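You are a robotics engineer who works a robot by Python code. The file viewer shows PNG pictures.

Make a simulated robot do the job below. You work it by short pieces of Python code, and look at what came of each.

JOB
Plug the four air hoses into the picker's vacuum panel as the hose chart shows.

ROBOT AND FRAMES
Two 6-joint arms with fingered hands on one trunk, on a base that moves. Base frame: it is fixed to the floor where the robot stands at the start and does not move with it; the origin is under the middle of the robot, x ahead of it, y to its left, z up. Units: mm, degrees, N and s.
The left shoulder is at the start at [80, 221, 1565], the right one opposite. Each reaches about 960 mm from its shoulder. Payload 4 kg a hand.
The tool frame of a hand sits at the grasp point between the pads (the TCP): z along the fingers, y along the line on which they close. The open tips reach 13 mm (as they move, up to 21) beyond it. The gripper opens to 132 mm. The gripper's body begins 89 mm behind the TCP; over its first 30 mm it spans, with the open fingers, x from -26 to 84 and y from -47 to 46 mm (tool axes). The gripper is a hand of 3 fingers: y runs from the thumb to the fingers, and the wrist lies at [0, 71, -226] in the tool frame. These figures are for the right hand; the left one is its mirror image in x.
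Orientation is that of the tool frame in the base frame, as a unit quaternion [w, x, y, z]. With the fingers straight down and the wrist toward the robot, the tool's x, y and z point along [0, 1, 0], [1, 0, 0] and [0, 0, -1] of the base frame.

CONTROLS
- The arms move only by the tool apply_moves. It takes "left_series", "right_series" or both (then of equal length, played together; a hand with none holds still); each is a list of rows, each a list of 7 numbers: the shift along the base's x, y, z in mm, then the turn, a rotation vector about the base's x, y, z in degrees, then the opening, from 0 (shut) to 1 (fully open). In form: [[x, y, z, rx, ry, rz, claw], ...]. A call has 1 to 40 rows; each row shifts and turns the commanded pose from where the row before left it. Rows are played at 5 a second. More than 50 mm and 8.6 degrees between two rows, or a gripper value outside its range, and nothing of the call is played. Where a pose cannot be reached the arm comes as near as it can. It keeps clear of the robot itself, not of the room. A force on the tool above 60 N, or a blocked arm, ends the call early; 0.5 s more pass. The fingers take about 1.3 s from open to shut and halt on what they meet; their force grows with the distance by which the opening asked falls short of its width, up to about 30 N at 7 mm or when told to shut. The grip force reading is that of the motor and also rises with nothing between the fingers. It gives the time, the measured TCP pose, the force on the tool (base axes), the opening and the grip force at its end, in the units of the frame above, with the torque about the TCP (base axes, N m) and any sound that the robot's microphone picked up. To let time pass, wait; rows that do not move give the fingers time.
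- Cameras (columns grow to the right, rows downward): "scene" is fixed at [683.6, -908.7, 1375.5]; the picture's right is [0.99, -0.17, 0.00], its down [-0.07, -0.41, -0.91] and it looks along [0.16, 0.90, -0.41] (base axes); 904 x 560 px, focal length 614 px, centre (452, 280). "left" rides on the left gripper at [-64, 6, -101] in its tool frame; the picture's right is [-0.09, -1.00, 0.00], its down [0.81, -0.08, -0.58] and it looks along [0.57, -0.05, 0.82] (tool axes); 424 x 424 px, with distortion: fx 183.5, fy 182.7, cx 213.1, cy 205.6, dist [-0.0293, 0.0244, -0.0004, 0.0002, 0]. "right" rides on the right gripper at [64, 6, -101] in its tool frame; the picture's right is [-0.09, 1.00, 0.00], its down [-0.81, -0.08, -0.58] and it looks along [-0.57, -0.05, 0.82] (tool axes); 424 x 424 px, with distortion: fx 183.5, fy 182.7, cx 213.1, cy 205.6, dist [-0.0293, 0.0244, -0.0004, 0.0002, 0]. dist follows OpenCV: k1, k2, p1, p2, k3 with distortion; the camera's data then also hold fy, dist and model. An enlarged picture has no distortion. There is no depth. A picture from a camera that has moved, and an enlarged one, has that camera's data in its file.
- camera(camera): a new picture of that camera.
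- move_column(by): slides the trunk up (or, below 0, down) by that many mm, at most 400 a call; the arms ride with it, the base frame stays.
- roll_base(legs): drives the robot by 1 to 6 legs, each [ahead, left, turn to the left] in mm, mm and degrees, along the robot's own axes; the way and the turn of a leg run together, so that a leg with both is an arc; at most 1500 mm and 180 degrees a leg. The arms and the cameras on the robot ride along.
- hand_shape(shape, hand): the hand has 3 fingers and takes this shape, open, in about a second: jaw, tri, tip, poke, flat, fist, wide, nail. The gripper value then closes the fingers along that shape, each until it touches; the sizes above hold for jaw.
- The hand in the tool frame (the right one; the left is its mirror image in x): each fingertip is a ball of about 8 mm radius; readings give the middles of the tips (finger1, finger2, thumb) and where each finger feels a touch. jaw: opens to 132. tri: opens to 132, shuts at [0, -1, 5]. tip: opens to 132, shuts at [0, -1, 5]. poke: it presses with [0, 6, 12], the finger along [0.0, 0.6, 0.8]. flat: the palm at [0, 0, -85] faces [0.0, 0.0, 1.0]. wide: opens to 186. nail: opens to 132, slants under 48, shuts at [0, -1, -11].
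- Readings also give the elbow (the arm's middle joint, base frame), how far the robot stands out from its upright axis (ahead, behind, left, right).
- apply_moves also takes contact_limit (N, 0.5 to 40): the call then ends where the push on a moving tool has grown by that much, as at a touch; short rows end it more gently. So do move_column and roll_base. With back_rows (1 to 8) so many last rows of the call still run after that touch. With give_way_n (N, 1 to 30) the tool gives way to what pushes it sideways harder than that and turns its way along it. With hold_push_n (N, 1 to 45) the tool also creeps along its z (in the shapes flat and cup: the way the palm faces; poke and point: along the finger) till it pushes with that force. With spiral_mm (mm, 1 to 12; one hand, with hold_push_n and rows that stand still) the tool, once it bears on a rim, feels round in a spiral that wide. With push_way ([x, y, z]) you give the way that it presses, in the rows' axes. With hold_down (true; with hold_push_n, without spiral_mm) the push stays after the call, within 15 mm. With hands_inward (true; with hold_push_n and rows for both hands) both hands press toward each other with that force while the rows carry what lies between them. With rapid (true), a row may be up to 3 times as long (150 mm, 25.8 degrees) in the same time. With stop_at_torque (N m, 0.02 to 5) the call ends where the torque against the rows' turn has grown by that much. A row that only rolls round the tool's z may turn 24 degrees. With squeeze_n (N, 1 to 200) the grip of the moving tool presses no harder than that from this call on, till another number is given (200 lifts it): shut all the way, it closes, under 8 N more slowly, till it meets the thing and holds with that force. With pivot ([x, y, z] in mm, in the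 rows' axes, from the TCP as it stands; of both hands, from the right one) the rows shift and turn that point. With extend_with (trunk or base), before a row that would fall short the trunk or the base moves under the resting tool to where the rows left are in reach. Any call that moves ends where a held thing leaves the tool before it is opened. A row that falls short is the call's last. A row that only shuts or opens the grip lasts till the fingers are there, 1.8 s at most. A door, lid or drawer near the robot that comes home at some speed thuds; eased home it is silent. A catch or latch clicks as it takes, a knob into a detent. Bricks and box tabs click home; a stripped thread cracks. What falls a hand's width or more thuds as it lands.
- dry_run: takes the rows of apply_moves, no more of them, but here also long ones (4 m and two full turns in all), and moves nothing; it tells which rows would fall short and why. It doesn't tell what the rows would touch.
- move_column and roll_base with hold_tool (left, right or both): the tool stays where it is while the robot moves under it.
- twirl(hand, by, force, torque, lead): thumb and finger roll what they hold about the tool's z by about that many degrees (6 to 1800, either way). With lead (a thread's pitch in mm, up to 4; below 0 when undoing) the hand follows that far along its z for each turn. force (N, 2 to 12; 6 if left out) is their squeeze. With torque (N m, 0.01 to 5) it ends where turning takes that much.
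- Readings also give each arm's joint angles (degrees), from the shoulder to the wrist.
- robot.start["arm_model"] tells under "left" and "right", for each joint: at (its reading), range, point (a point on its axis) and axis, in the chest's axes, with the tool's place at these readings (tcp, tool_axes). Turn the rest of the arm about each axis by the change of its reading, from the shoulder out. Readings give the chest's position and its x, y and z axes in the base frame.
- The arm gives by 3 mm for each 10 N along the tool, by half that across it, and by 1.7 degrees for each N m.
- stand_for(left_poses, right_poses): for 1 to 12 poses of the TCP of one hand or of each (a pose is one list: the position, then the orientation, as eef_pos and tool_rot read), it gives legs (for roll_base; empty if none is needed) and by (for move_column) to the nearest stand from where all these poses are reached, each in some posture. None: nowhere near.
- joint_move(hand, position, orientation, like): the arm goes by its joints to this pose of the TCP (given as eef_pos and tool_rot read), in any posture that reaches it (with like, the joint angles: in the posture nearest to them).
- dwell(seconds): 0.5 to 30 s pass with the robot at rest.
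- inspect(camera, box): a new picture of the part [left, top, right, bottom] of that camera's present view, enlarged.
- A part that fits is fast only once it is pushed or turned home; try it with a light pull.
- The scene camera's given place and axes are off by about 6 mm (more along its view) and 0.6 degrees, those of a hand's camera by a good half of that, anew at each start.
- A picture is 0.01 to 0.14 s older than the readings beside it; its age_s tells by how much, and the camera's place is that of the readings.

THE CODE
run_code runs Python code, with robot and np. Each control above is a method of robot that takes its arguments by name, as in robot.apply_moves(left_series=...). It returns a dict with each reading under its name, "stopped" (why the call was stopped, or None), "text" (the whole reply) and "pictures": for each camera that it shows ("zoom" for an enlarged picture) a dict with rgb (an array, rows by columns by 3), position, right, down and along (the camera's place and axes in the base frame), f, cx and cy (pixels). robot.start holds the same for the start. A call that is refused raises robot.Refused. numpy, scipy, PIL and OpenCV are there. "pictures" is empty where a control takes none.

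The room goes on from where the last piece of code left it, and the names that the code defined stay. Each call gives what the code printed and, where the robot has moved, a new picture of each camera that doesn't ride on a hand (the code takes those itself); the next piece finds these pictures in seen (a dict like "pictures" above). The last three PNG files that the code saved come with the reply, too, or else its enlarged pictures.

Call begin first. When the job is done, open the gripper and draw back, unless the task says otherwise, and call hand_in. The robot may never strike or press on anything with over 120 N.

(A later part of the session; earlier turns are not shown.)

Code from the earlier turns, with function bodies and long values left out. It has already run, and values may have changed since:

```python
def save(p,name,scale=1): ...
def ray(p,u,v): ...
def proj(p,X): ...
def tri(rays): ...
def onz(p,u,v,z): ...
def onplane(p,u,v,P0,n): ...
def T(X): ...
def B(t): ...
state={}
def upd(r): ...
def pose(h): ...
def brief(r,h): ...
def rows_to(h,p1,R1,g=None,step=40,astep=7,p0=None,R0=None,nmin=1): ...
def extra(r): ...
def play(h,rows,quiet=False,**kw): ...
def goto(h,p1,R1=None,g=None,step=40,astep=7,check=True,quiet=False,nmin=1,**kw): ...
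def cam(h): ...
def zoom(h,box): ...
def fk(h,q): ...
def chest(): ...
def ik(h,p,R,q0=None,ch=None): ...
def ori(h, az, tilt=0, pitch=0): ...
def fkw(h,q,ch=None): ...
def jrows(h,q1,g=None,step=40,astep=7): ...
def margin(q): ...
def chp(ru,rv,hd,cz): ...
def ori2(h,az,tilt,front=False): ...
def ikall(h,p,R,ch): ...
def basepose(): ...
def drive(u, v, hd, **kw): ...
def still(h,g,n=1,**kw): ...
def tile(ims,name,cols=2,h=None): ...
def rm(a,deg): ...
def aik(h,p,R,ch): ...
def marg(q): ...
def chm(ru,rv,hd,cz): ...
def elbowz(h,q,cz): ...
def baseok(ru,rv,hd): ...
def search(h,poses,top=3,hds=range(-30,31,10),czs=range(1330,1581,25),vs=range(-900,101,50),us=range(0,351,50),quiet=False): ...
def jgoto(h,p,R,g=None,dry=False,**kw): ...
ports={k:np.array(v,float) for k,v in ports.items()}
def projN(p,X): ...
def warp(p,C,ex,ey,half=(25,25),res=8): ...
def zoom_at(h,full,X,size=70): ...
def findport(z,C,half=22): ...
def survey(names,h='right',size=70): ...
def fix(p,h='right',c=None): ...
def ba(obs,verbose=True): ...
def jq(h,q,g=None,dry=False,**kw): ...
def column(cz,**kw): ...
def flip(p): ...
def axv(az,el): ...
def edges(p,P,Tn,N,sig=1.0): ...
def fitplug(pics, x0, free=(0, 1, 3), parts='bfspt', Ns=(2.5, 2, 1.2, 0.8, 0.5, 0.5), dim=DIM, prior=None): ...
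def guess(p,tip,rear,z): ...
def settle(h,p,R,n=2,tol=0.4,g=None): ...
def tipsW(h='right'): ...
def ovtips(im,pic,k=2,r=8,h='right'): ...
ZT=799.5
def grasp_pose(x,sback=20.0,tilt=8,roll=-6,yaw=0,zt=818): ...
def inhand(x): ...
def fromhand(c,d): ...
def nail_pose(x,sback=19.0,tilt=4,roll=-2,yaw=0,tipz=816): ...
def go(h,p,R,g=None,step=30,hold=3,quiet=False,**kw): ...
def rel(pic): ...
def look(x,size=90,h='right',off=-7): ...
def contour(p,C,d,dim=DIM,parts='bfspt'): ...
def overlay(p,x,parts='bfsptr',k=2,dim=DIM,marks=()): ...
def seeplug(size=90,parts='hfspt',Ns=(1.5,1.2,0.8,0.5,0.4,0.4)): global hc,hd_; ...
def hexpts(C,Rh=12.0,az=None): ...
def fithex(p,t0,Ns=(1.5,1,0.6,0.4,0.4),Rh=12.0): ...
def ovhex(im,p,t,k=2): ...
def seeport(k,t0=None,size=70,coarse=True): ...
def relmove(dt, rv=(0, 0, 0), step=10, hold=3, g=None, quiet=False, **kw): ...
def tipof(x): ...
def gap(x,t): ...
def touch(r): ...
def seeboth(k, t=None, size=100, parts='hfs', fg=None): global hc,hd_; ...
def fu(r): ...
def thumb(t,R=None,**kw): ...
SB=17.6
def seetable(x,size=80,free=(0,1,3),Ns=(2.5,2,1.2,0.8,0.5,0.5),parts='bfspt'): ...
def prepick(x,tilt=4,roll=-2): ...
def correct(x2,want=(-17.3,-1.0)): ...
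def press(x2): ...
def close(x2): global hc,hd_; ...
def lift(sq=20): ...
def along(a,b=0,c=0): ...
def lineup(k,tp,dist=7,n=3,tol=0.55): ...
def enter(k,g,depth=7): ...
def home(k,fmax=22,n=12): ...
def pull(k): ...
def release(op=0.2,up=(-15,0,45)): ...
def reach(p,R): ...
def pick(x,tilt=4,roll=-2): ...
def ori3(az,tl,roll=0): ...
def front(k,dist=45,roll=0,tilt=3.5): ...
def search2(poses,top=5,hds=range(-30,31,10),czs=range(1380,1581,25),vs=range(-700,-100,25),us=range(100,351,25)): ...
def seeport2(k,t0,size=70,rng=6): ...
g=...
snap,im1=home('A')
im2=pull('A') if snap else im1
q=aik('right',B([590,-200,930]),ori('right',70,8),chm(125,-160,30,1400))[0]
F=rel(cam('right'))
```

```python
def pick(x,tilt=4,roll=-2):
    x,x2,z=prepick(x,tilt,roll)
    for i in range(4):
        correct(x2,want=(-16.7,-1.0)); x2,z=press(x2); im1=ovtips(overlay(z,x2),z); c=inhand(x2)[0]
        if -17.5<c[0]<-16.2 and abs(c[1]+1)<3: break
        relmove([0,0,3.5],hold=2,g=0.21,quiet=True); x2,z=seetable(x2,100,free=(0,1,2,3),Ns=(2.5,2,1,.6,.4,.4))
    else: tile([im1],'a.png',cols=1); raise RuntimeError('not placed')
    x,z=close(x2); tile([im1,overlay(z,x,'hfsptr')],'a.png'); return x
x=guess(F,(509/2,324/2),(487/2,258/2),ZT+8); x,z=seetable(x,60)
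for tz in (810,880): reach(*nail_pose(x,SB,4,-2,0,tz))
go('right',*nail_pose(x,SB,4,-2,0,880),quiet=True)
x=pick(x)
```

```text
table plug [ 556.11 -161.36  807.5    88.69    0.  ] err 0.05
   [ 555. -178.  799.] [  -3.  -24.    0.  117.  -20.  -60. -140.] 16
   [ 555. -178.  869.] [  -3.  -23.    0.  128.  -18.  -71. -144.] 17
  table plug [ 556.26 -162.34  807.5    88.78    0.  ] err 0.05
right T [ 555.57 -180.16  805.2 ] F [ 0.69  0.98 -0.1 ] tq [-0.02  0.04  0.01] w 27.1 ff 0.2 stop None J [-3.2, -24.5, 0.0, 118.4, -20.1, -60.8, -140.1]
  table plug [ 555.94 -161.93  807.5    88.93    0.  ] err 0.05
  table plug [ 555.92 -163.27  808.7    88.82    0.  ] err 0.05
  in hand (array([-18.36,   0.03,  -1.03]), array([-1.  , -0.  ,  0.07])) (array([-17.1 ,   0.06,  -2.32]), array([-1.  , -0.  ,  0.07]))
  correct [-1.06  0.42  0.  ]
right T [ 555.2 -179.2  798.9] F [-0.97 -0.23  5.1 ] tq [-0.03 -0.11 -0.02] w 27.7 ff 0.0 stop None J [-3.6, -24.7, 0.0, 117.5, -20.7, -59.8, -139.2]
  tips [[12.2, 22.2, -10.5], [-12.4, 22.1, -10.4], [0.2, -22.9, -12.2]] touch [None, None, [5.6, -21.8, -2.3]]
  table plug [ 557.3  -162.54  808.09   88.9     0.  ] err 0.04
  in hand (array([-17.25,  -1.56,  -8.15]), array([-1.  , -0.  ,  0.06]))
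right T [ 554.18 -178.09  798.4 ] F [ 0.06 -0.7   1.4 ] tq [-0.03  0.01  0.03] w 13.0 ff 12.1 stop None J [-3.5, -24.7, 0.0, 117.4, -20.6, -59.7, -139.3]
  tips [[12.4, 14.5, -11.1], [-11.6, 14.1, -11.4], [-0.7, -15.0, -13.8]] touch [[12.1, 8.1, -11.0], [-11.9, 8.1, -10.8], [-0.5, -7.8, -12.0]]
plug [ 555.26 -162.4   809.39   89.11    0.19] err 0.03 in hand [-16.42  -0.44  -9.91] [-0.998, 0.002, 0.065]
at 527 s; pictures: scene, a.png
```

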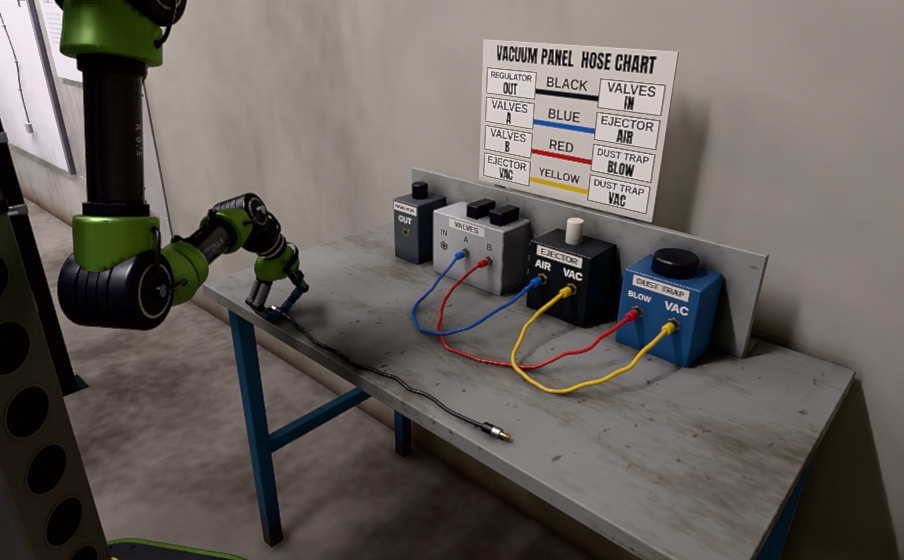

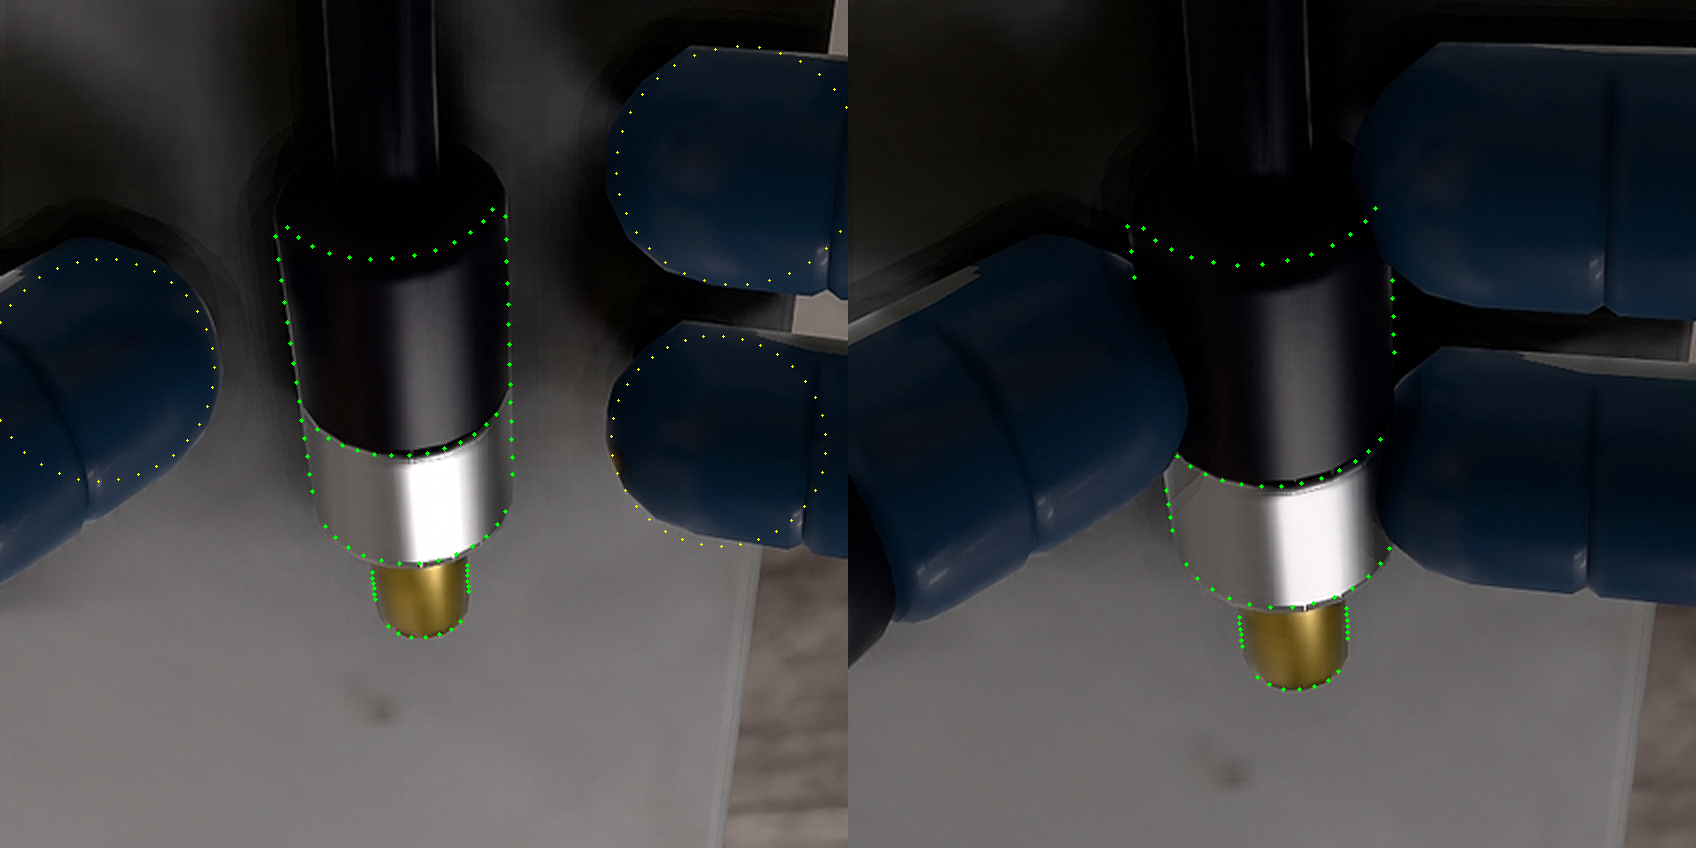

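```python
x,z,full=lift()
ports['OUT']=np.array([920,-175,876.5])
path=[((640,-160,870),(75,4,0)),((740,-160,875),(45,4,0)),((820,-170,870),(12,4,0))]
for t,o in path: reach(B(t),ori3(*o))
reach(*front('OUT',30,0));reach(*front('OUT',-15,0))
for t,o in path: r=go('right',B(t),ori3(*o),step=14,hold=2,quiet=True)
x,z,full=seeplug()
go('right',*front('OUT',30,0),step=10,contact_limit=5)
x,z,full=seeplug(); tp,zp=seeport('OUT'); print(gap(x,tp))
tile([overlay(z,x,'hfsptr'),ovhex(overlay(zp,x,'fspt'),zp,tp)],'a.png')
```

```text
right T [ 553.67 -179.48  827.6 ] F [ 0.64 -0.8  -0.9 ] tq [0.   0.   0.01] w 12.1 ff 20.3 stop None J [-3.4, -24.8, 0.0, 122.3, -19.6, -64.2, -141.3]
  tips [[11.9, 13.2, -12.0], [-12.6, 13.4, -12.2], [-0.6, -13.3, -12.8]] touch [[11.4, 6.9, -11.5], [-10.9, 7.8, -10.4], [-0.2, -8.3, -12.5]]
plug [ 554.86 -162.57  837.36   89.34    0.11] err 0.04 in hand [-17.56  -0.57  -8.6 ] [-0.998, 0.006, 0.067]
   [ 640. -160.  870.] [  -1.  -10.    0.  117.  -26.  -76. -134.] 30
   [ 740. -160.  875.] [   2.    7.    0.   99.  -37.  -89. -112.] 26
   [ 820. -170.  870.] [   6.   24.    0.   75.  -41. -101.  -85.] 14
   [ 858. -173.  867.] [   8.   34.    0.   58.  -39. -104.  -71.] 11
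   [ 903. -174.  867.] [ 10.  45.   0.  38. -38. -96. -67.] 13
plug [ 833.47 -169.14  880.48   12.75    0.71] err 0.06 in hand [-16.5   -0.51  -9.46] [-0.998, 0.013, 0.056]
right T [ 856.74 -172.84  866.3 ] F [ 0.54  0.33 -0.2 ] tq [0.   0.   0.01] w 12.0 ff 20.1 stop None J [8.1, 33.2, 0.0, 60.0, -39.1, -105.1, -71.1]
plug [ 873.94 -174.14  875.64   -1.64    1.14] err 0.06 in hand [-17.79  -0.52  -8.24] [-0.999, 0.018, 0.043]
port OUT [ 919.97 -174.76  876.91] err 0.02
[31.03  0.68  0.97]
at 537 s; pictures: scene, a.png
```

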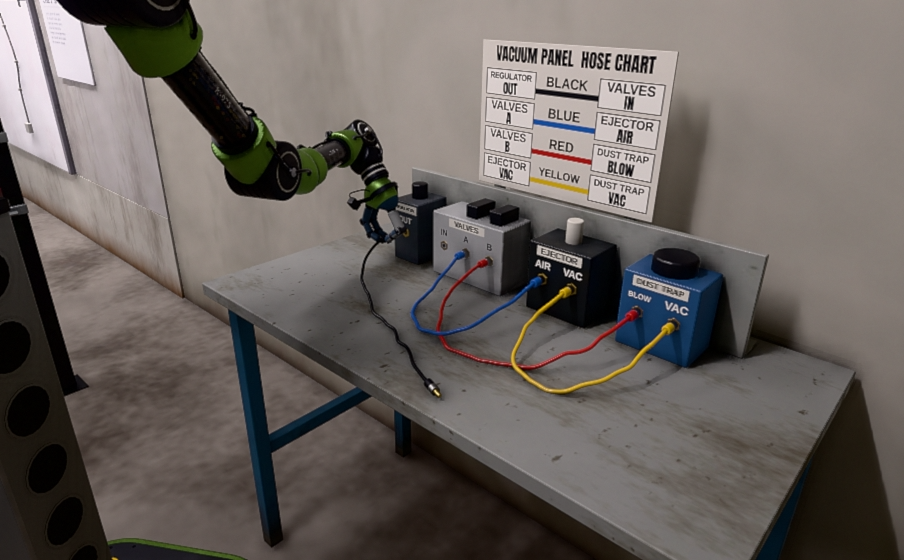

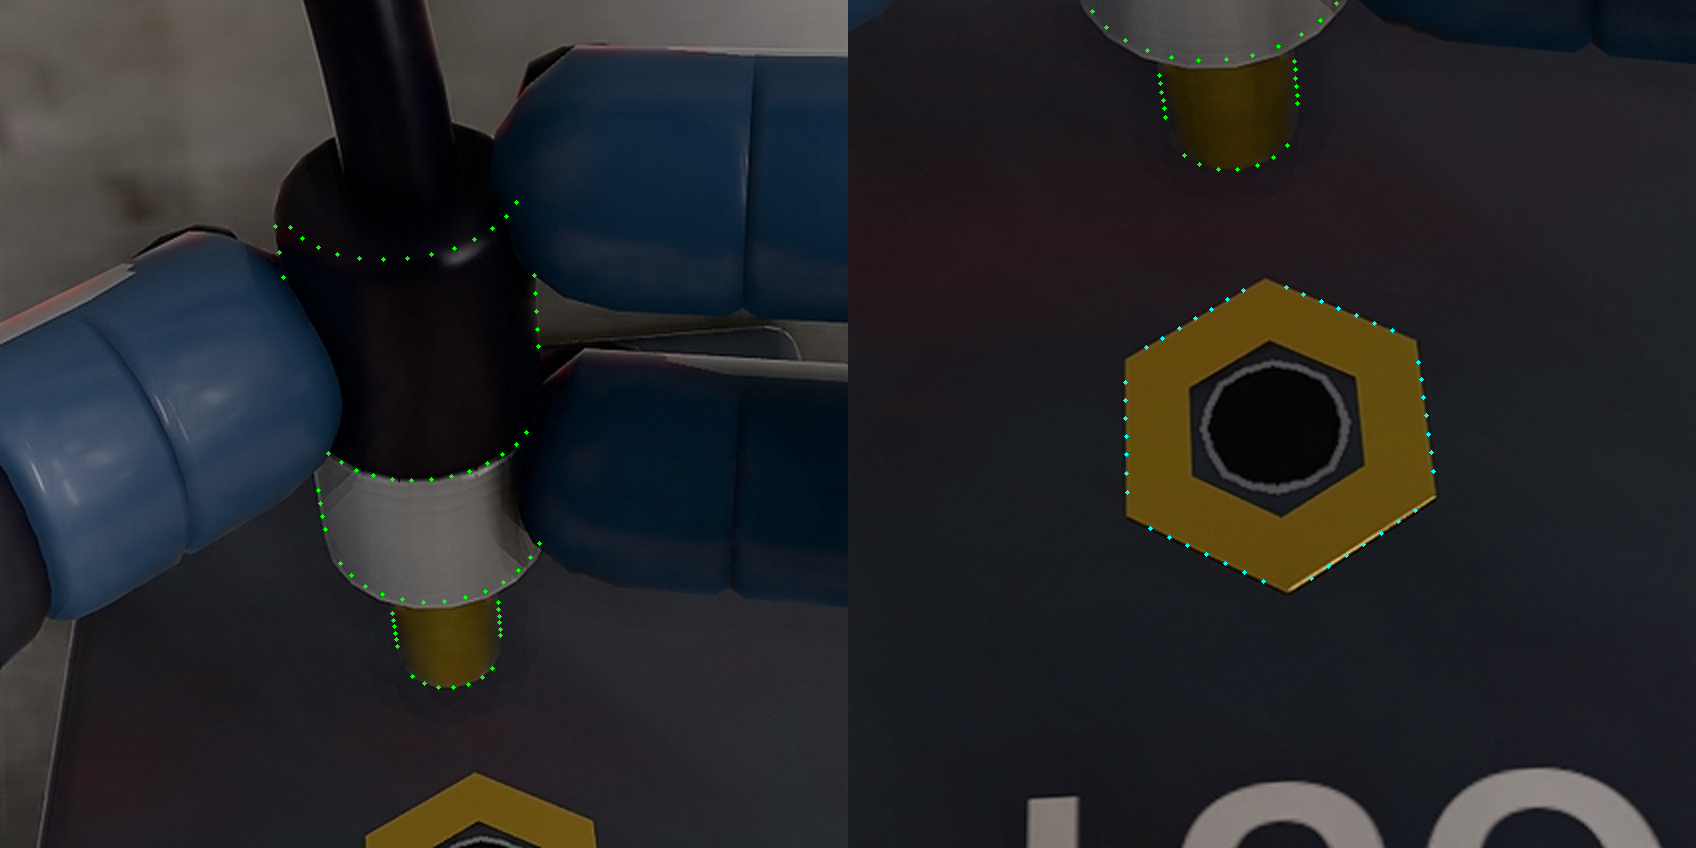

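```python
hc=np.array([-17.1,-0.5,-8.9]); hd_=np.array([-1,0.016,0.05]); hd_/=np.linalg.norm(hd_)
def lineup2(k,tp,dist=3.5,n=5):
    x=fromhand(hc,hd_); g=gap(x,tp)
    if g[0]>10:
        relmove(along(g[0]-8,g[1],g[2]),step=6,quiet=True); tp,zp=seeport2(k,tp); x=fromhand(hc,hd_); g=gap(x,tp); print('  gap',g)
    for i in range(n):
        if i and abs(g[1])<0.55 and abs(g[2])<0.6: break
        relmove(along(max(0,g[0]-dist) if g[0]>2 else g[0]-dist,g[1]*.9,g[2]*.9),step=3,quiet=True)
        tp,zp=seeport2(k,tp); x=fromhand(hc,hd_); g=gap(x,tp); print('  gap',g)
    return tp,ovhex(overlay(zp,x,'fspt'),zp,tp),g
tp,im1,g=lineup2('OUT',tp)
im2=enter('OUT',g)
tile([im1,im2],'a.png')
```

```text
port OUT [ 921.3  -175.57  876.23] err 0.02 score 0.28
  gap [ 5.89 -0.48  0.99]
port OUT [ 920.68 -176.46  875.95] err 0.03 score 0.25
  gap [ 4.07 -0.53  0.01]
right T [ 894.78 -173.56  867.2 ] F [-3.13 -0.77 -0.8 ] tq [-0.01  0.02  0.03] w 12.0 ff 20.5 stop None J [9.4, 41.1, 0.0, 46.5, -38.5, -99.9, -68.4]
right T [ 894.84 -173.48  867.2 ] F [-1.86  0.12 -1.  ] tq [0.01 0.03 0.02] w 12.0 ff 19.6 stop None J [9.4, 41.1, 0.0, 46.4, -38.5, -99.9, -68.4]
  tips [[11.9, 13.2, -12.0], [-12.6, 13.4, -12.2], [0.0, -14.1, -13.6]] touch [[12.9, 7.3, -10.1], [-12.0, 6.9, -9.4], [0.2, -8.4, -11.5]]
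  plug az/el [-2.39  1.12] in hand [-17.75  -1.03  -7.42] face gap 9.7 err 0.04
at 543 s; pictures: scene, a.png
```

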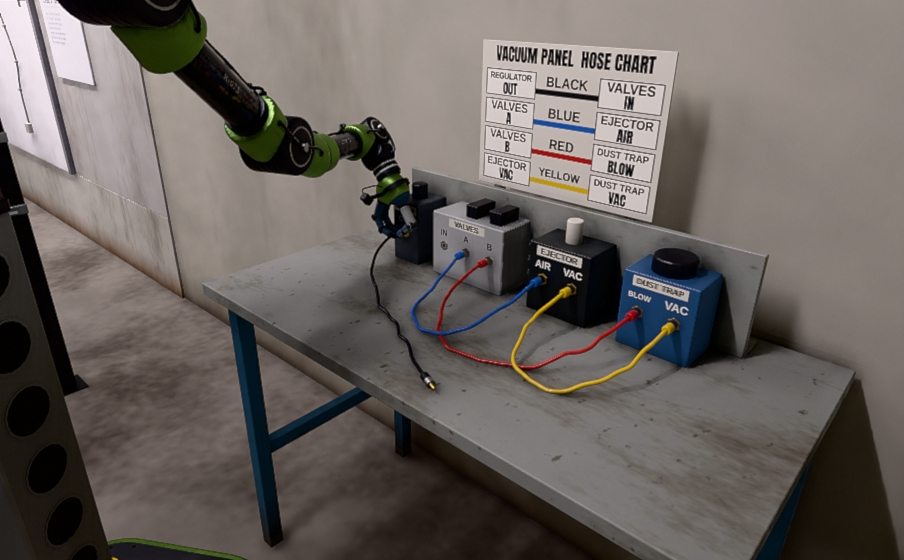

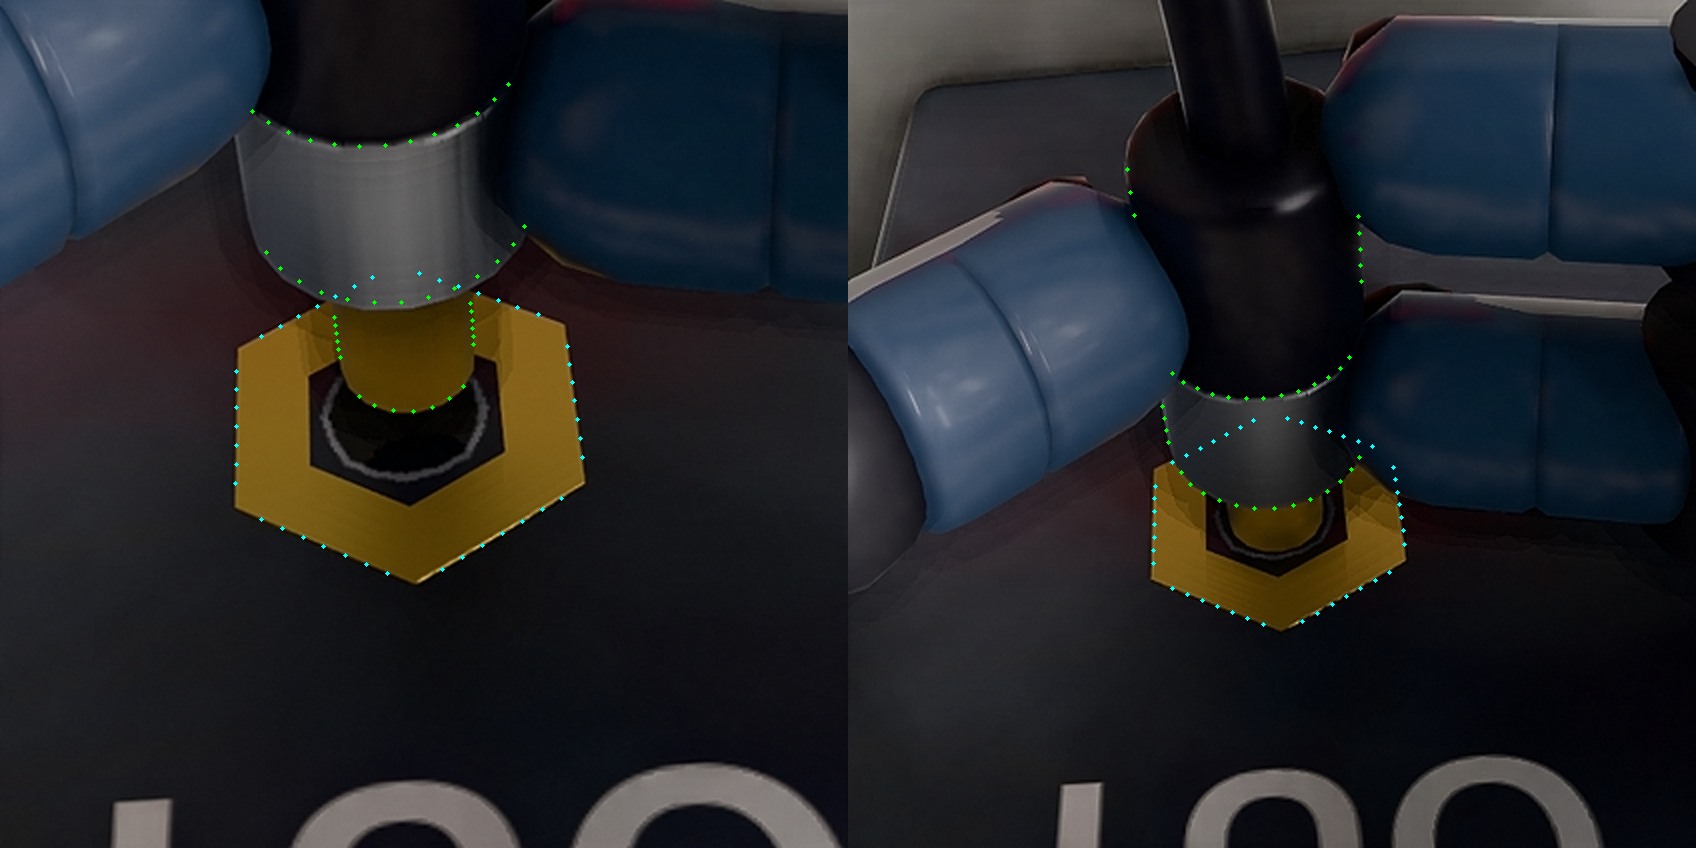

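```python
snap,im1=home('OUT'); print(snap)
im2=pull('OUT') if snap else im1
tile([im1,im2],'a.png')
if snap:
    release(0.2,up=(-15,0,35)); relmove([-50,-10,15],rv=(0,-8,12),step=20,hold=2)
    S1=robot.camera(camera='scene')['pictures']['scene']; zs=zoom('scene',[370,330,490,410]); save(zs,'b.png')
```

```text
F [-4.68 -0.91 -0.7 ] 20.2  F [-3.74 -0.26 -0.1 ] 20.1  F [-5.92 -2.08  0.  ] 20.2  F [-9.51 -1.68  0.1 ] 20.5  F [-11.33  -1.06  -0.9 ] 20.2  F [-13.22  -0.66   0.9 ] 19.8  F [-13.99  -2.36   1.7 ] 20.2  ! heard: snap
  F [-18.96  -3.15   2.4 ] 19.9
right T [ 906.44 -173.81  866.4 ] F [-19.5   -3.48   0.9 ] tq [ 0.01 -0.28  0.22] w 11.6 ff 20.4 stop None J [9.7, 45.1, 0.0, 38.6, -38.4, -96.6, -66.7]
  plug az/el [-3.4   3.01] in hand [-17.12  -1.77  -7.89] face gap -0.2 err 0.04
True
-18.2 -13.8 -12.0 -7.1 -4.4 -5.5 -3.9 -0.6 3.0 
  plug az/el [-3.35  3.2 ] in hand [-18.82  -1.65  -6.8 ] face gap -0.3 err 0.03
right T [ 904.45 -171.36  866.4 ] F [-0.88  0.35 -0.8 ] tq [-0.01 -0.02  0.07] w 27.6 ff 0.0 stop None J [9.6, 43.9, 0.0, 41.4, -38.3, -97.9, -67.2]
  tips [[12.5, 20.9, -11.8], [-11.4, 23.2, -9.7], [0.4, -23.4, -12.3]] touch [None, [-18.8, 40.3, -16.8], None]
right T [ 884.69 -172.66  902.4 ] F [ 0.44  0.68 -0.6 ] tq [-0.    0.06 -0.03] w 26.7 ff 0.1 stop None J [9.0, 38.3, 0.0, 57.5, -39.7, -106.4, -73.4]
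right T [ 837.41 -183.12  918.3 ] F [-0.33 -0.24  0.4 ] tq [ 0.05 -0.   -0.03] w 26.7 ff 0.0 stop None J [7.3, 21.9, 0.0, 86.1, -43.0, -102.9, -85.2]
at 568 s; pictures: scene, a.png, b.png
```

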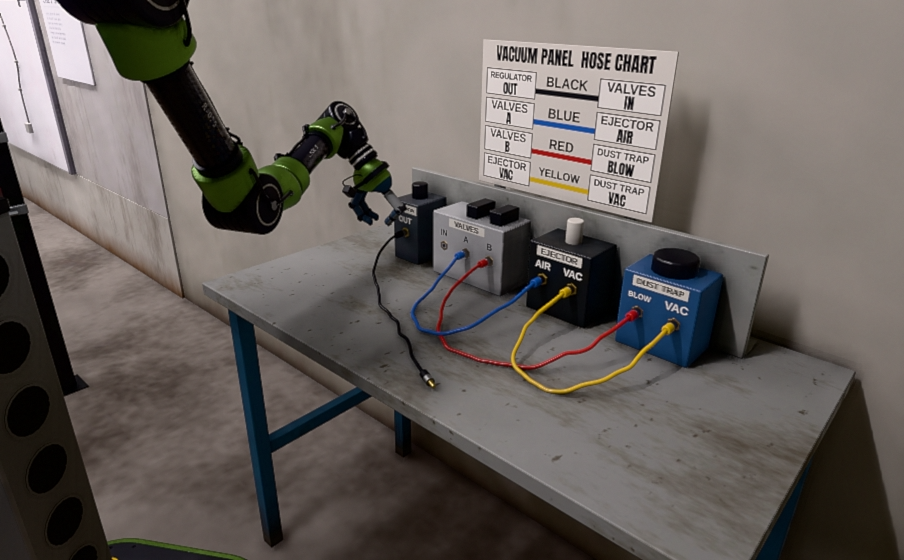

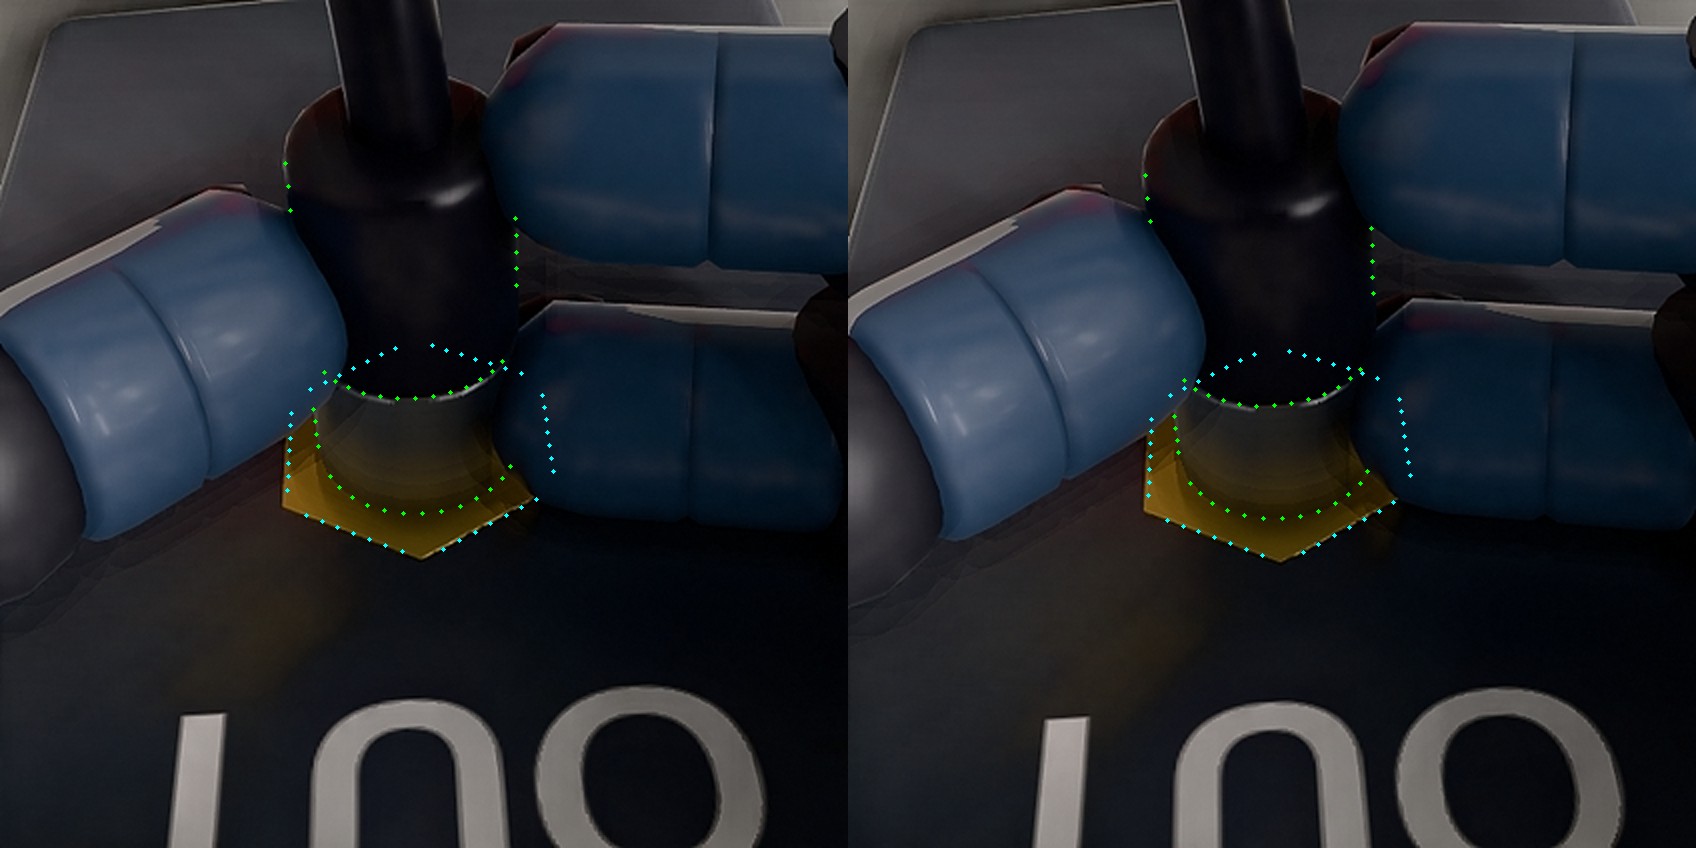

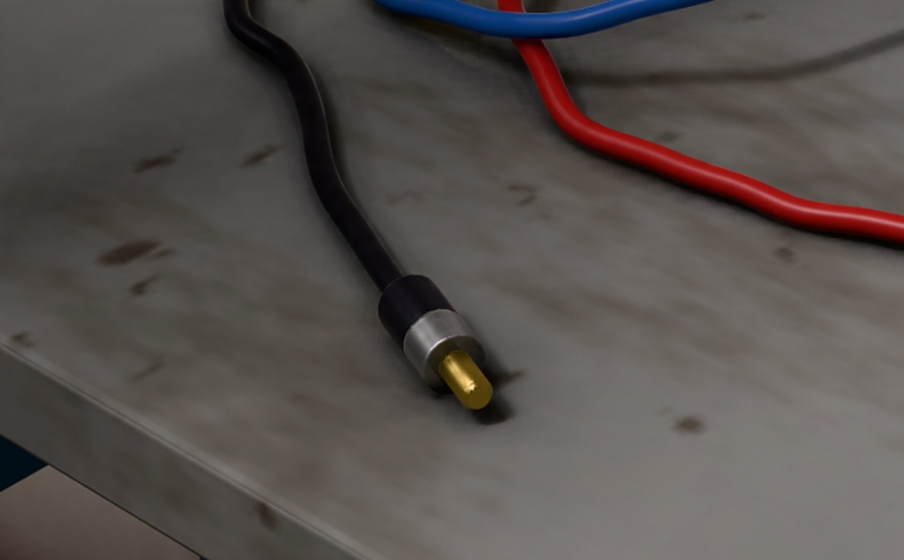

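```python
xb=guess(zs,(478,395),(404,290),815); print(xb)
az=xb[3]; t=(xb[0]+18,xb[1]+20,798)
print('pick'); search2([(t,(az,4,-2)),((t[0]+10,t[1]+10,850),(az+10,6,0))],vs=range(-500,200,25),hds=range(-30,71,10),us=range(100,401,25),czs=range(1480,1586,25))
print('pick+IN'); search2([(t,(az,4,-2)),((897,-302,866),(0,4,15))],vs=range(-500,200,25),hds=range(-30,71,10),us=range(100,401,25),czs=range(1480,1586,25))
```

```text
[ 557.21 -567.36  815.   -116.57    0.  ]
pick
  10 (150, -475, 0, 1580) [[-18, 19, 38, 23, -89, 39], [-21, 18, 50, 20, -104, 38]]
  9 (100, -475, 10, 1580) [[-6, 21, 35, 22, -89, 37], [-8, 20, 47, 18, -104, 35]]
  8 (100, -450, 10, 1580) [[-2, 20, 38, 20, -91, 35], [-5, 18, 50, 16, -105, 33]]
  8 (200, -75, 30, 1580) [[82, 18, 41, -19, -93, -19], [78, 10, 61, -25, -104, -28]]
  8 (225, -450, -20, 1580) [[-37, 20, 38, 23, -89, 38], [-39, 19, 49, 19, -104, 36]]
pick+IN
  13 (275, -175, 30, 1580) [[82, -5, 70, -19, -99, -21], [11, 18, 48, -52, -89, -56]]
  12 (300, -225, 30, 1580) [[79, -13, 78, -17, -99, -19], [4, 18, 49, -49, -94, -53]]
  12 (250, -150, 30, 1580) [[81, 0, 64, -18, -98, -20], [14, 22, 41, -53, -85, -57]]
  12 (325, -275, 30, 1580) [[75, -21, 83, -15, -98, -15], [-4, 18, 48, -45, -99, -48]]
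  12 (300, -325, 40, 1580) [[81, -22, 84, -12, -98, -11], [5, 21, 44, -45, -99, -46]]
at 568 s; pictures: none, as the robot has not moved
```

```python
ch=chm(290,-220,30,1580)
for t,o in [((570,-550,798),(-116,4,-2)),((572,-548,830),(-116,4,-2)),((590,-520,900),(-85,18,0)),((680,-420,940),(-60,22,0)),((790,-330,930),(-25,18,8)),((860,-302,866),(0,4,15)),((898,-302,866),(0,4,15))]:
    q=aik('right',B(t),ori3(*o),ch); print(t,q[0].round() if q else None)
relmove([-60,-20,10],rv=(0,-4,0),step=25,hold=2,quiet=True)
column(1580)
q=aik('right',B([580,-530,910]),ori('right',-85,18),ch)[0]
jq('right',q,dry=True)
```

```text
(570, -550, 798) [ 80. -12.   0.  77. -18. -99. -19.]
(572, -548, 830) [  79.  -15.    0.   85.  -18. -104.  -21.]
(590, -520, 900) [  52.  -26.    0.  103.  -32. -107.  -21.]
(680, -420, 940) [  15.  -21.    0.  106.  -31. -119.  -14.]
(790, -330, 930) [   2.   -5.    0.   89.  -42. -114.  -36.]
(860, -302, 866) [  3.  12.   0.  57. -49. -97. -54.]
(898, -302, 866) [  5.  19.   0.  46. -49. -93. -53.]
chest [202.2, -40.7, 1579.3] None []
path [[775, -201, 1106], [741, -293, 1051], [682, -373, 1003], [604, -434, 963], [511, -470, 931], [410, -476, 909], [410, -476, 909]]
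at 572 s; pictures: scene
```

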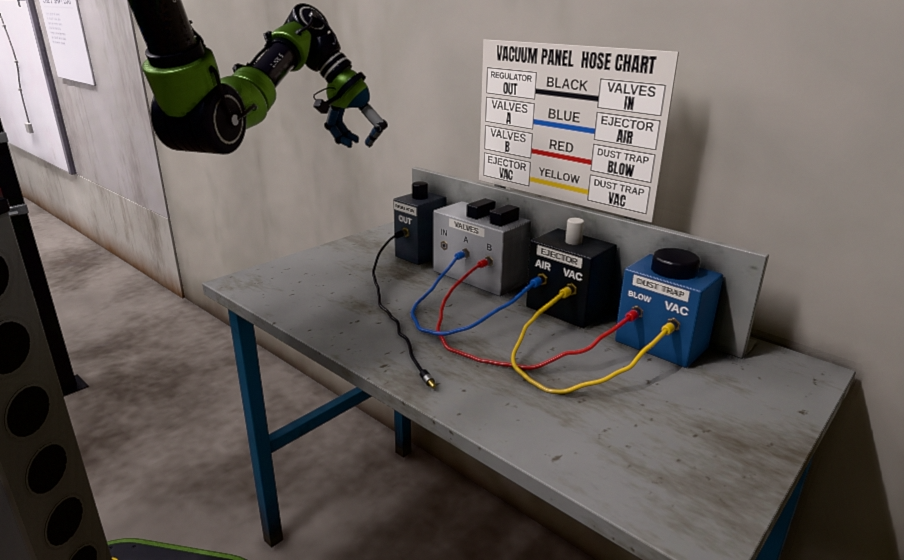

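```python
jq('right',q)
drive(290,-220,30); brief(state,'right')
F=rel(cam('right')); tile([overlay(F,None)],'a.png',cols=1)
for t in ((590,-500,880),(640,-420,900),(700,-350,910),(780,-305,900)):
    out=[]
    for az in (-80,-60,-40,-20,0):
        for tl in (5,20):
            s=aik('right',B(t),ori3(az,tl,0),chest())
            if s: out.append((az,tl,int(s[0][1]),int(s[0][5])))
    print(t,out)
```

```text
path [[775, -201, 1106], [741, -293, 1051], [682, -373, 1003], [604, -434, 963], [511, -470, 931], [410, -476, 909], [410, -476, 909]]
right T [ 434.97 -475.42  914.6 ] F [ 0.01 -0.14  0.1 ] tq [0.01 0.   0.01] w 26.7 ff 0.0 stop None J [53.4, -25.4, 0.0, 105.8, -34.4, -105.9, -28.7]
  ! right hand out of reach, approached as far as the arm can: row 15 (row 15: the arm would meet the robot's body; short by 25.0 mm and 5.0 degrees)
base [ 283.4 -219.5   29.4] None []
right T [ 593.62 -533.09  913.9 ] F [-0.12 -0.29  0.2 ] tq [-0.01  0.02 -0.01] w 26.7 ff 0.1 stop None J [53.4, -25.4, 0.0, 105.8, -34.4, -105.9, -28.8]
(590, -500, 880) [(-80, 5, -22, -107), (-80, 20, -25, -106), (-60, 5, -25, -98), (-60, 20, -30, -95), (-40, 5, -28, -87), (-40, 20, -35, -79), (-20, 5, -32, -72), (-20, 20, -39, -57), (0, 5, -35, -55), (0, 20, -40, -28)]
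(640, -420, 900) [(-80, 5, -18, -119), (-80, 20, -19, -119), (-60, 5, -20, -113), (-60, 20, -23, -113), (-40, 5, -23, -105), (-40, 20, -28, -103), (-20, 5, -27, -95), (-20, 20, -33, -89), (0, 5, -31, -81), (0, 20, -38, -70)]
(700, -350, 910) [(-80, 5, -9, -124), (-80, 20, -8, -125), (-60, 5, -10, -121), (-60, 20, -11, -121), (-40, 5, -13, -115), (-40, 20, -16, -113), (-20, 5, -16, -106), (-20, 20, -21, -101), (0, 5, -20, -95), (0, 20, -27, -86)]
(780, -305, 900) [(-80, 5, 4, -122), (-80, 20, 6, -122), (-60, 5, 3, -120), (-60, 20, 2, -119), (-40, 5, 0, -115), (-40, 20, -2, -112), (-20, 5, -2, -107), (-20, 20, -7, -102), (0, 5, -6, -96), (0, 20, -13, -88)]
at 578 s; pictures: scene, a.png
```

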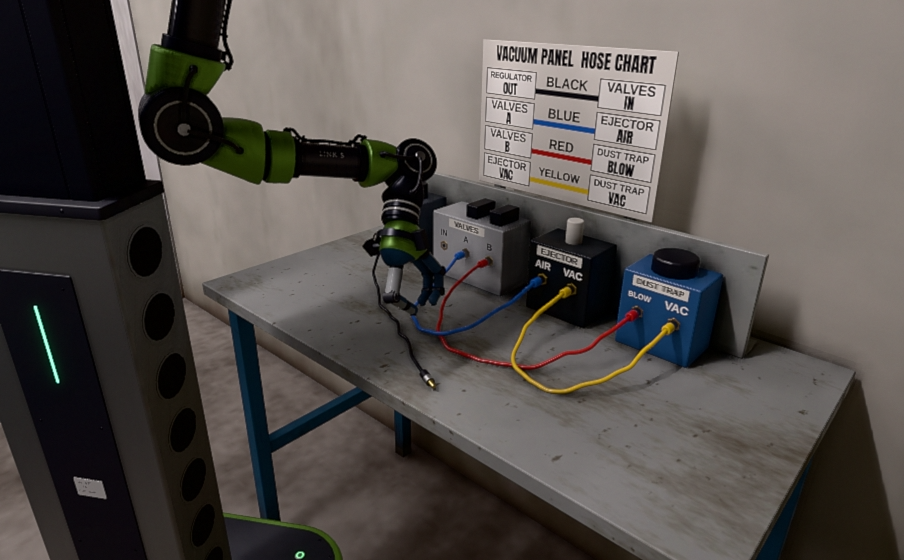

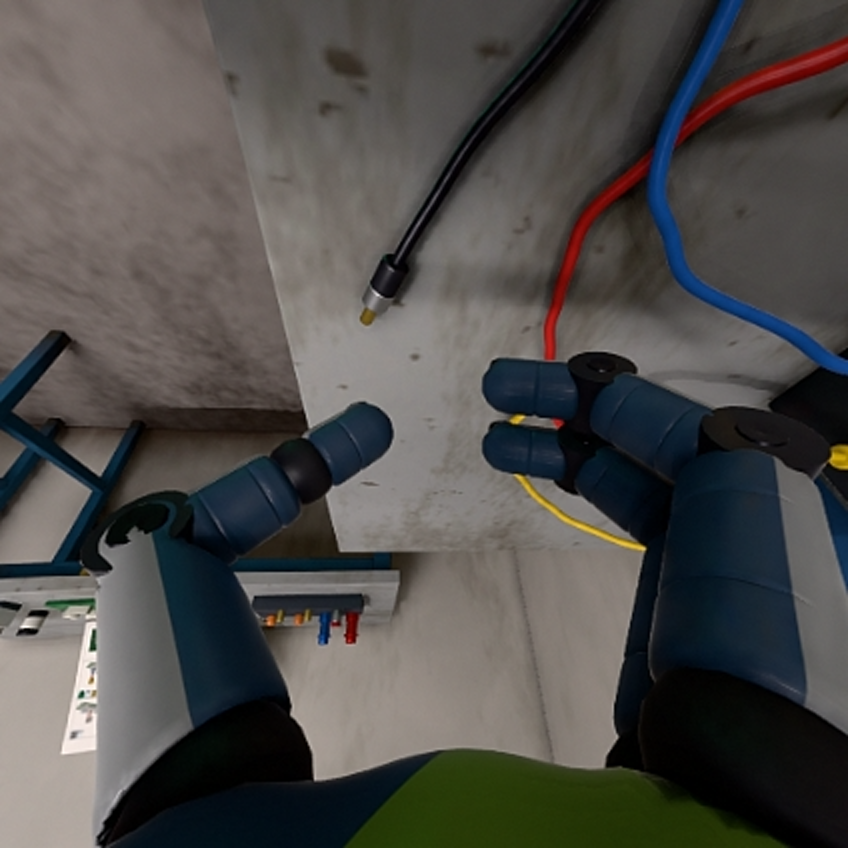

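```python
x=guess(F,(364/2,323/2),(397/2,259/2),ZT+8); x,z=seetable(x,60)
for tz in (810,838,855): reach(*nail_pose(x,SB,4,-2,0,tz))
jgoto('right',*nail_pose(x,SB,4,-2,0,855))
x=pick(x)
```

```text
table plug [ 567.2  -572.9   807.5  -114.63    0.  ] err 0.09
   [ 575. -558.  799.] [ 77. -10.   0.  75. -17. -99. -19.] 16
   [ 575. -558.  827.] [  77.  -13.    0.   82.  -17. -104.  -20.] 11
   [ 575. -558.  844.] [  77.  -14.    0.   87.  -18. -107.  -21.] 8
q [  77.  -14.    0.   87.  -18. -107.  -21.] path [[594, -533, 914], [590, -536, 900], [587, -540, 887], [584, -543, 874], [581, -547, 863], [578, -551, 853], [575, -555, 843]]
right T [ 576.55 -557.01  842.7 ] F [0.01 0.64 0.4 ] tq [-0.01  0.02 -0.02] w 26.7 ff 0.0 stop None J [77.7, -13.8, 0.0, 86.9, -17.7, -107.0, -22.0]
  table plug [ 566.44 -573.78  807.5  -114.78    0.  ] err 0.06
right T [ 574.77 -556.96  803.9 ] F [ 0.27  0.17 -0.7 ] tq [-0.    0.01 -0.02] w 27.5 ff 0.1 stop None J [78.2, -11.0, 0.0, 77.1, -17.6, -100.2, -20.3]
  table plug [ 567.33 -572.62  807.5  -114.81    0.  ] err 0.04
  table plug [ 567.41 -572.35  807.73 -114.74    0.  ] err 0.05
  in hand (array([-17.55,  -0.13,  -2.4 ]), array([-1.  , -0.  ,  0.07])) (array([-17.29,  -0.16,  -2.65]), array([-1.  , -0.  ,  0.07]))
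  correct [ 0.52 -0.88  0.  ]
right T [ 574.17 -557.5   799.9 ] F [-1.62 -1.77  5.1 ] tq [0.13 0.11 0.01] w 26.9 ff 0.1 stop None J [78.2, -10.3, 0.0, 75.6, -17.6, -99.6, -20.0]
  tips [[11.0, 22.2, -10.9], [-12.2, 21.1, -10.0], [-0.1, -22.0, -11.8]] touch [None, None, [4.9, -20.9, -1.3]]
  table plug [ 566.52 -571.02  808.75 -114.7     0.  ] err 0.06
  in hand (array([-16.06,  -1.02,  -7.78]), array([-1.  , -0.  ,  0.07]))
  table plug [ 566.77 -572.45  809.82 -114.75    0.  ] err 0.07
  correct [-0.74  0.59  0.  ]
right T [ 574.04 -558.44  800.1 ] F [-0.09 -0.58  3.4 ] tq [0.07 0.05 0.02] w 27.4 ff 0.0 stop None J [78.2, -10.4, 0.0, 75.7, -17.6, -99.5, -20.0]
  tips [[11.0, 22.2, -10.9], [-12.2, 21.1, -10.0], [0.5, -23.2, -11.7]] touch [None, None, [4.7, -21.9, -2.4]]
  table plug [ 566.43 -572.57  808.93 -114.8     0.  ] err 0.05
  in hand (array([-16.6 ,  -0.73,  -7.71]), array([-1.  , -0.  ,  0.07]))
right T [ 574.52 -558.96  799.4 ] F [0.51 0.61 2.6 ] tq [-0.    0.01 -0.01] w 12.4 ff 11.9 stop None J [78.2, -10.3, 0.0, 75.4, -17.6, -99.1, -19.9]
  tips [[12.0, 12.9, -10.7], [-12.4, 13.6, -11.2], [0.6, -14.0, -12.7]] touch [[11.8, 8.4, -10.9], [-10.9, 7.7, -10.1], [-0.4, -8.4, -11.2]]
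plug [ 567.04 -572.9   809.89 -114.57   -0.08] err 0.05 in hand [-16.46  -0.6   -9.42] [-0.998, 0.001, 0.069]
at 594 s; pictures: scene, a.png
```

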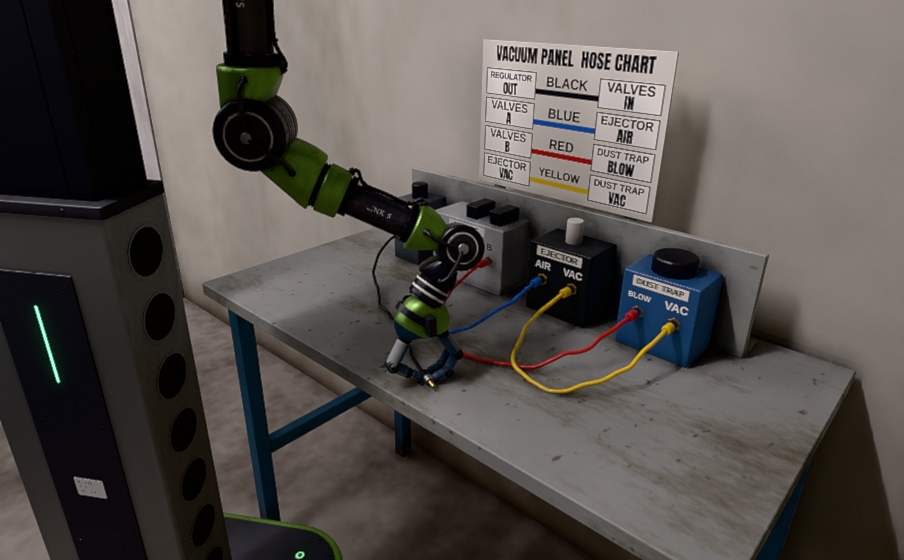

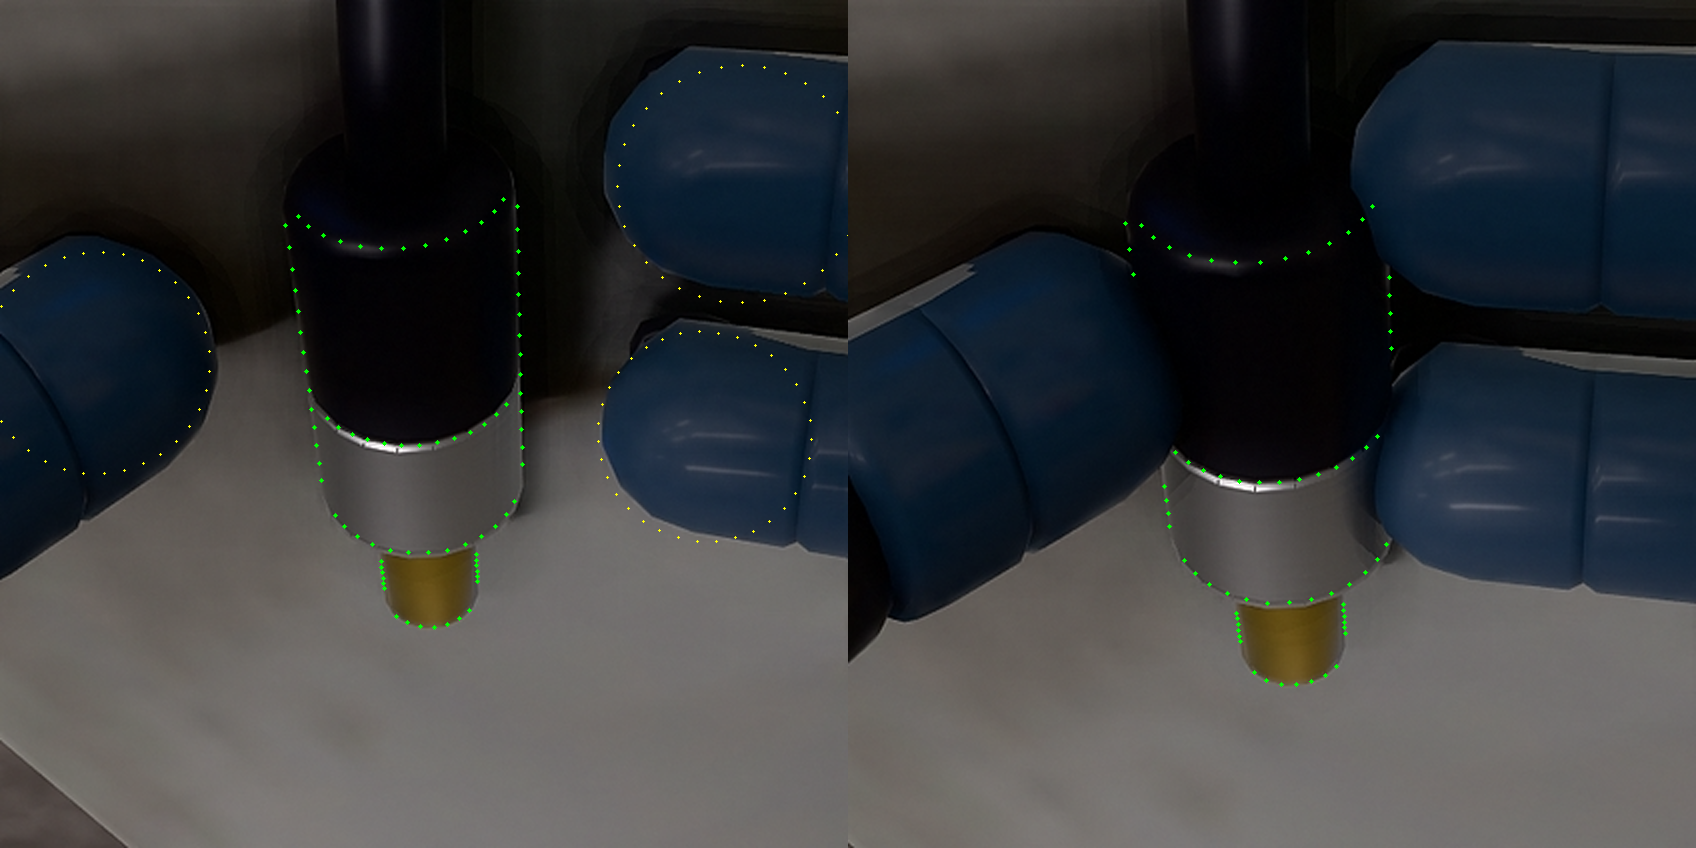

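```python
x,z,full=lift()
ports['IN']=np.array([916,-301.5,876.4])
path=[((615,-560,880),(-85,6,0)),((690,-500,925),(-42,8,0)),((770,-390,930),(-14,12,0)),((830,-305,905),(0,10,10))]
ms=[]
for t,o in path: reach(B(t),ori3(*o)); ms.append(aik('right',B(t),ori3(*o),chest())[0])
reach(*front('IN',25,15)); reach(*front('IN',-15,15))
if min(q[5] for q in ms)>-111 and min(q[1] for q in ms)>-21:
    for t,o in path:
        r=go('right',B(t),ori3(*o),step=16,hold=2,quiet=True)
        if extra(r): raise RuntimeError
    x,z,full=seeplug()
    go('right',*front('IN',25,15),step=10,contact_limit=5)
    x,z,full=seeplug(); tp,zp=seeport('IN'); print(gap(x,tp))
    tile([overlay(z,x,'hfsptr'),ovhex(overlay(zp,x,'fspt'),zp,tp)],'a.png')
```

```text
right T [ 574.69 -559.37  825.6 ] F [-0.51 -0.61 -0.8 ] tq [-0.01  0.01 -0.03] w 12.2 ff 20.5 stop None J [78.3, -12.4, 0.0, 82.5, -17.9, -103.9, -21.5]
  tips [[11.8, 12.9, -12.4], [-11.9, 13.7, -11.6], [0.6, -14.0, -12.7]] touch [[12.0, 7.9, -11.9], [-11.3, 7.1, -10.3], [0.2, -7.6, -11.4]]
plug [ 566.9  -573.49  835.54 -114.5    -0.29] err 0.04 in hand [-16.72  -0.84  -8.87] [-0.997, 0.002, 0.073]
   [ 615. -560.  880.] [  64.  -14.    0.   93.  -30. -107.  -39.] 8
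   [ 690. -500.  925.] [  41.  -18.    0.  103.  -38. -100.  -59.] 15
   [ 770. -390.  930.] [ 17. -13.   0. 100. -41. -96. -60.] 19
   [ 830. -305.  905.] [  2.   2.   0.  79. -47. -99. -57.] 16
   [ 860. -302.  867.] [  3.  15.   0.  52. -48. -96. -53.] 19
   [ 900. -303.  867.] [  5.  24.   0.  40. -49. -92. -51.] 14
plug [ 845.32 -304.31  915.85   -0.34    5.77] err 0.05 in hand [-17.53  -0.82  -7.45] [-0.997, 0.006, 0.077]
right T [ 860.9  -300.74  866.6 ] F [ 0.29 -0.9   0.  ] tq [ 0.   -0.03 -0.02] w 12.1 ff 20.2 stop None J [2.5, 14.3, 0.0, 54.5, -48.3, -97.2, -53.7]
plug [ 877.5  -299.79  875.67   -2.02   -0.87] err 0.07 in hand [-17.07  -0.95  -8.15] [-0.997, 0.002, 0.074]
port IN [ 917.01 -299.49  876.08] err 0.03
[24.49  1.52  0.64]
at 607 s; pictures: scene, a.png
```

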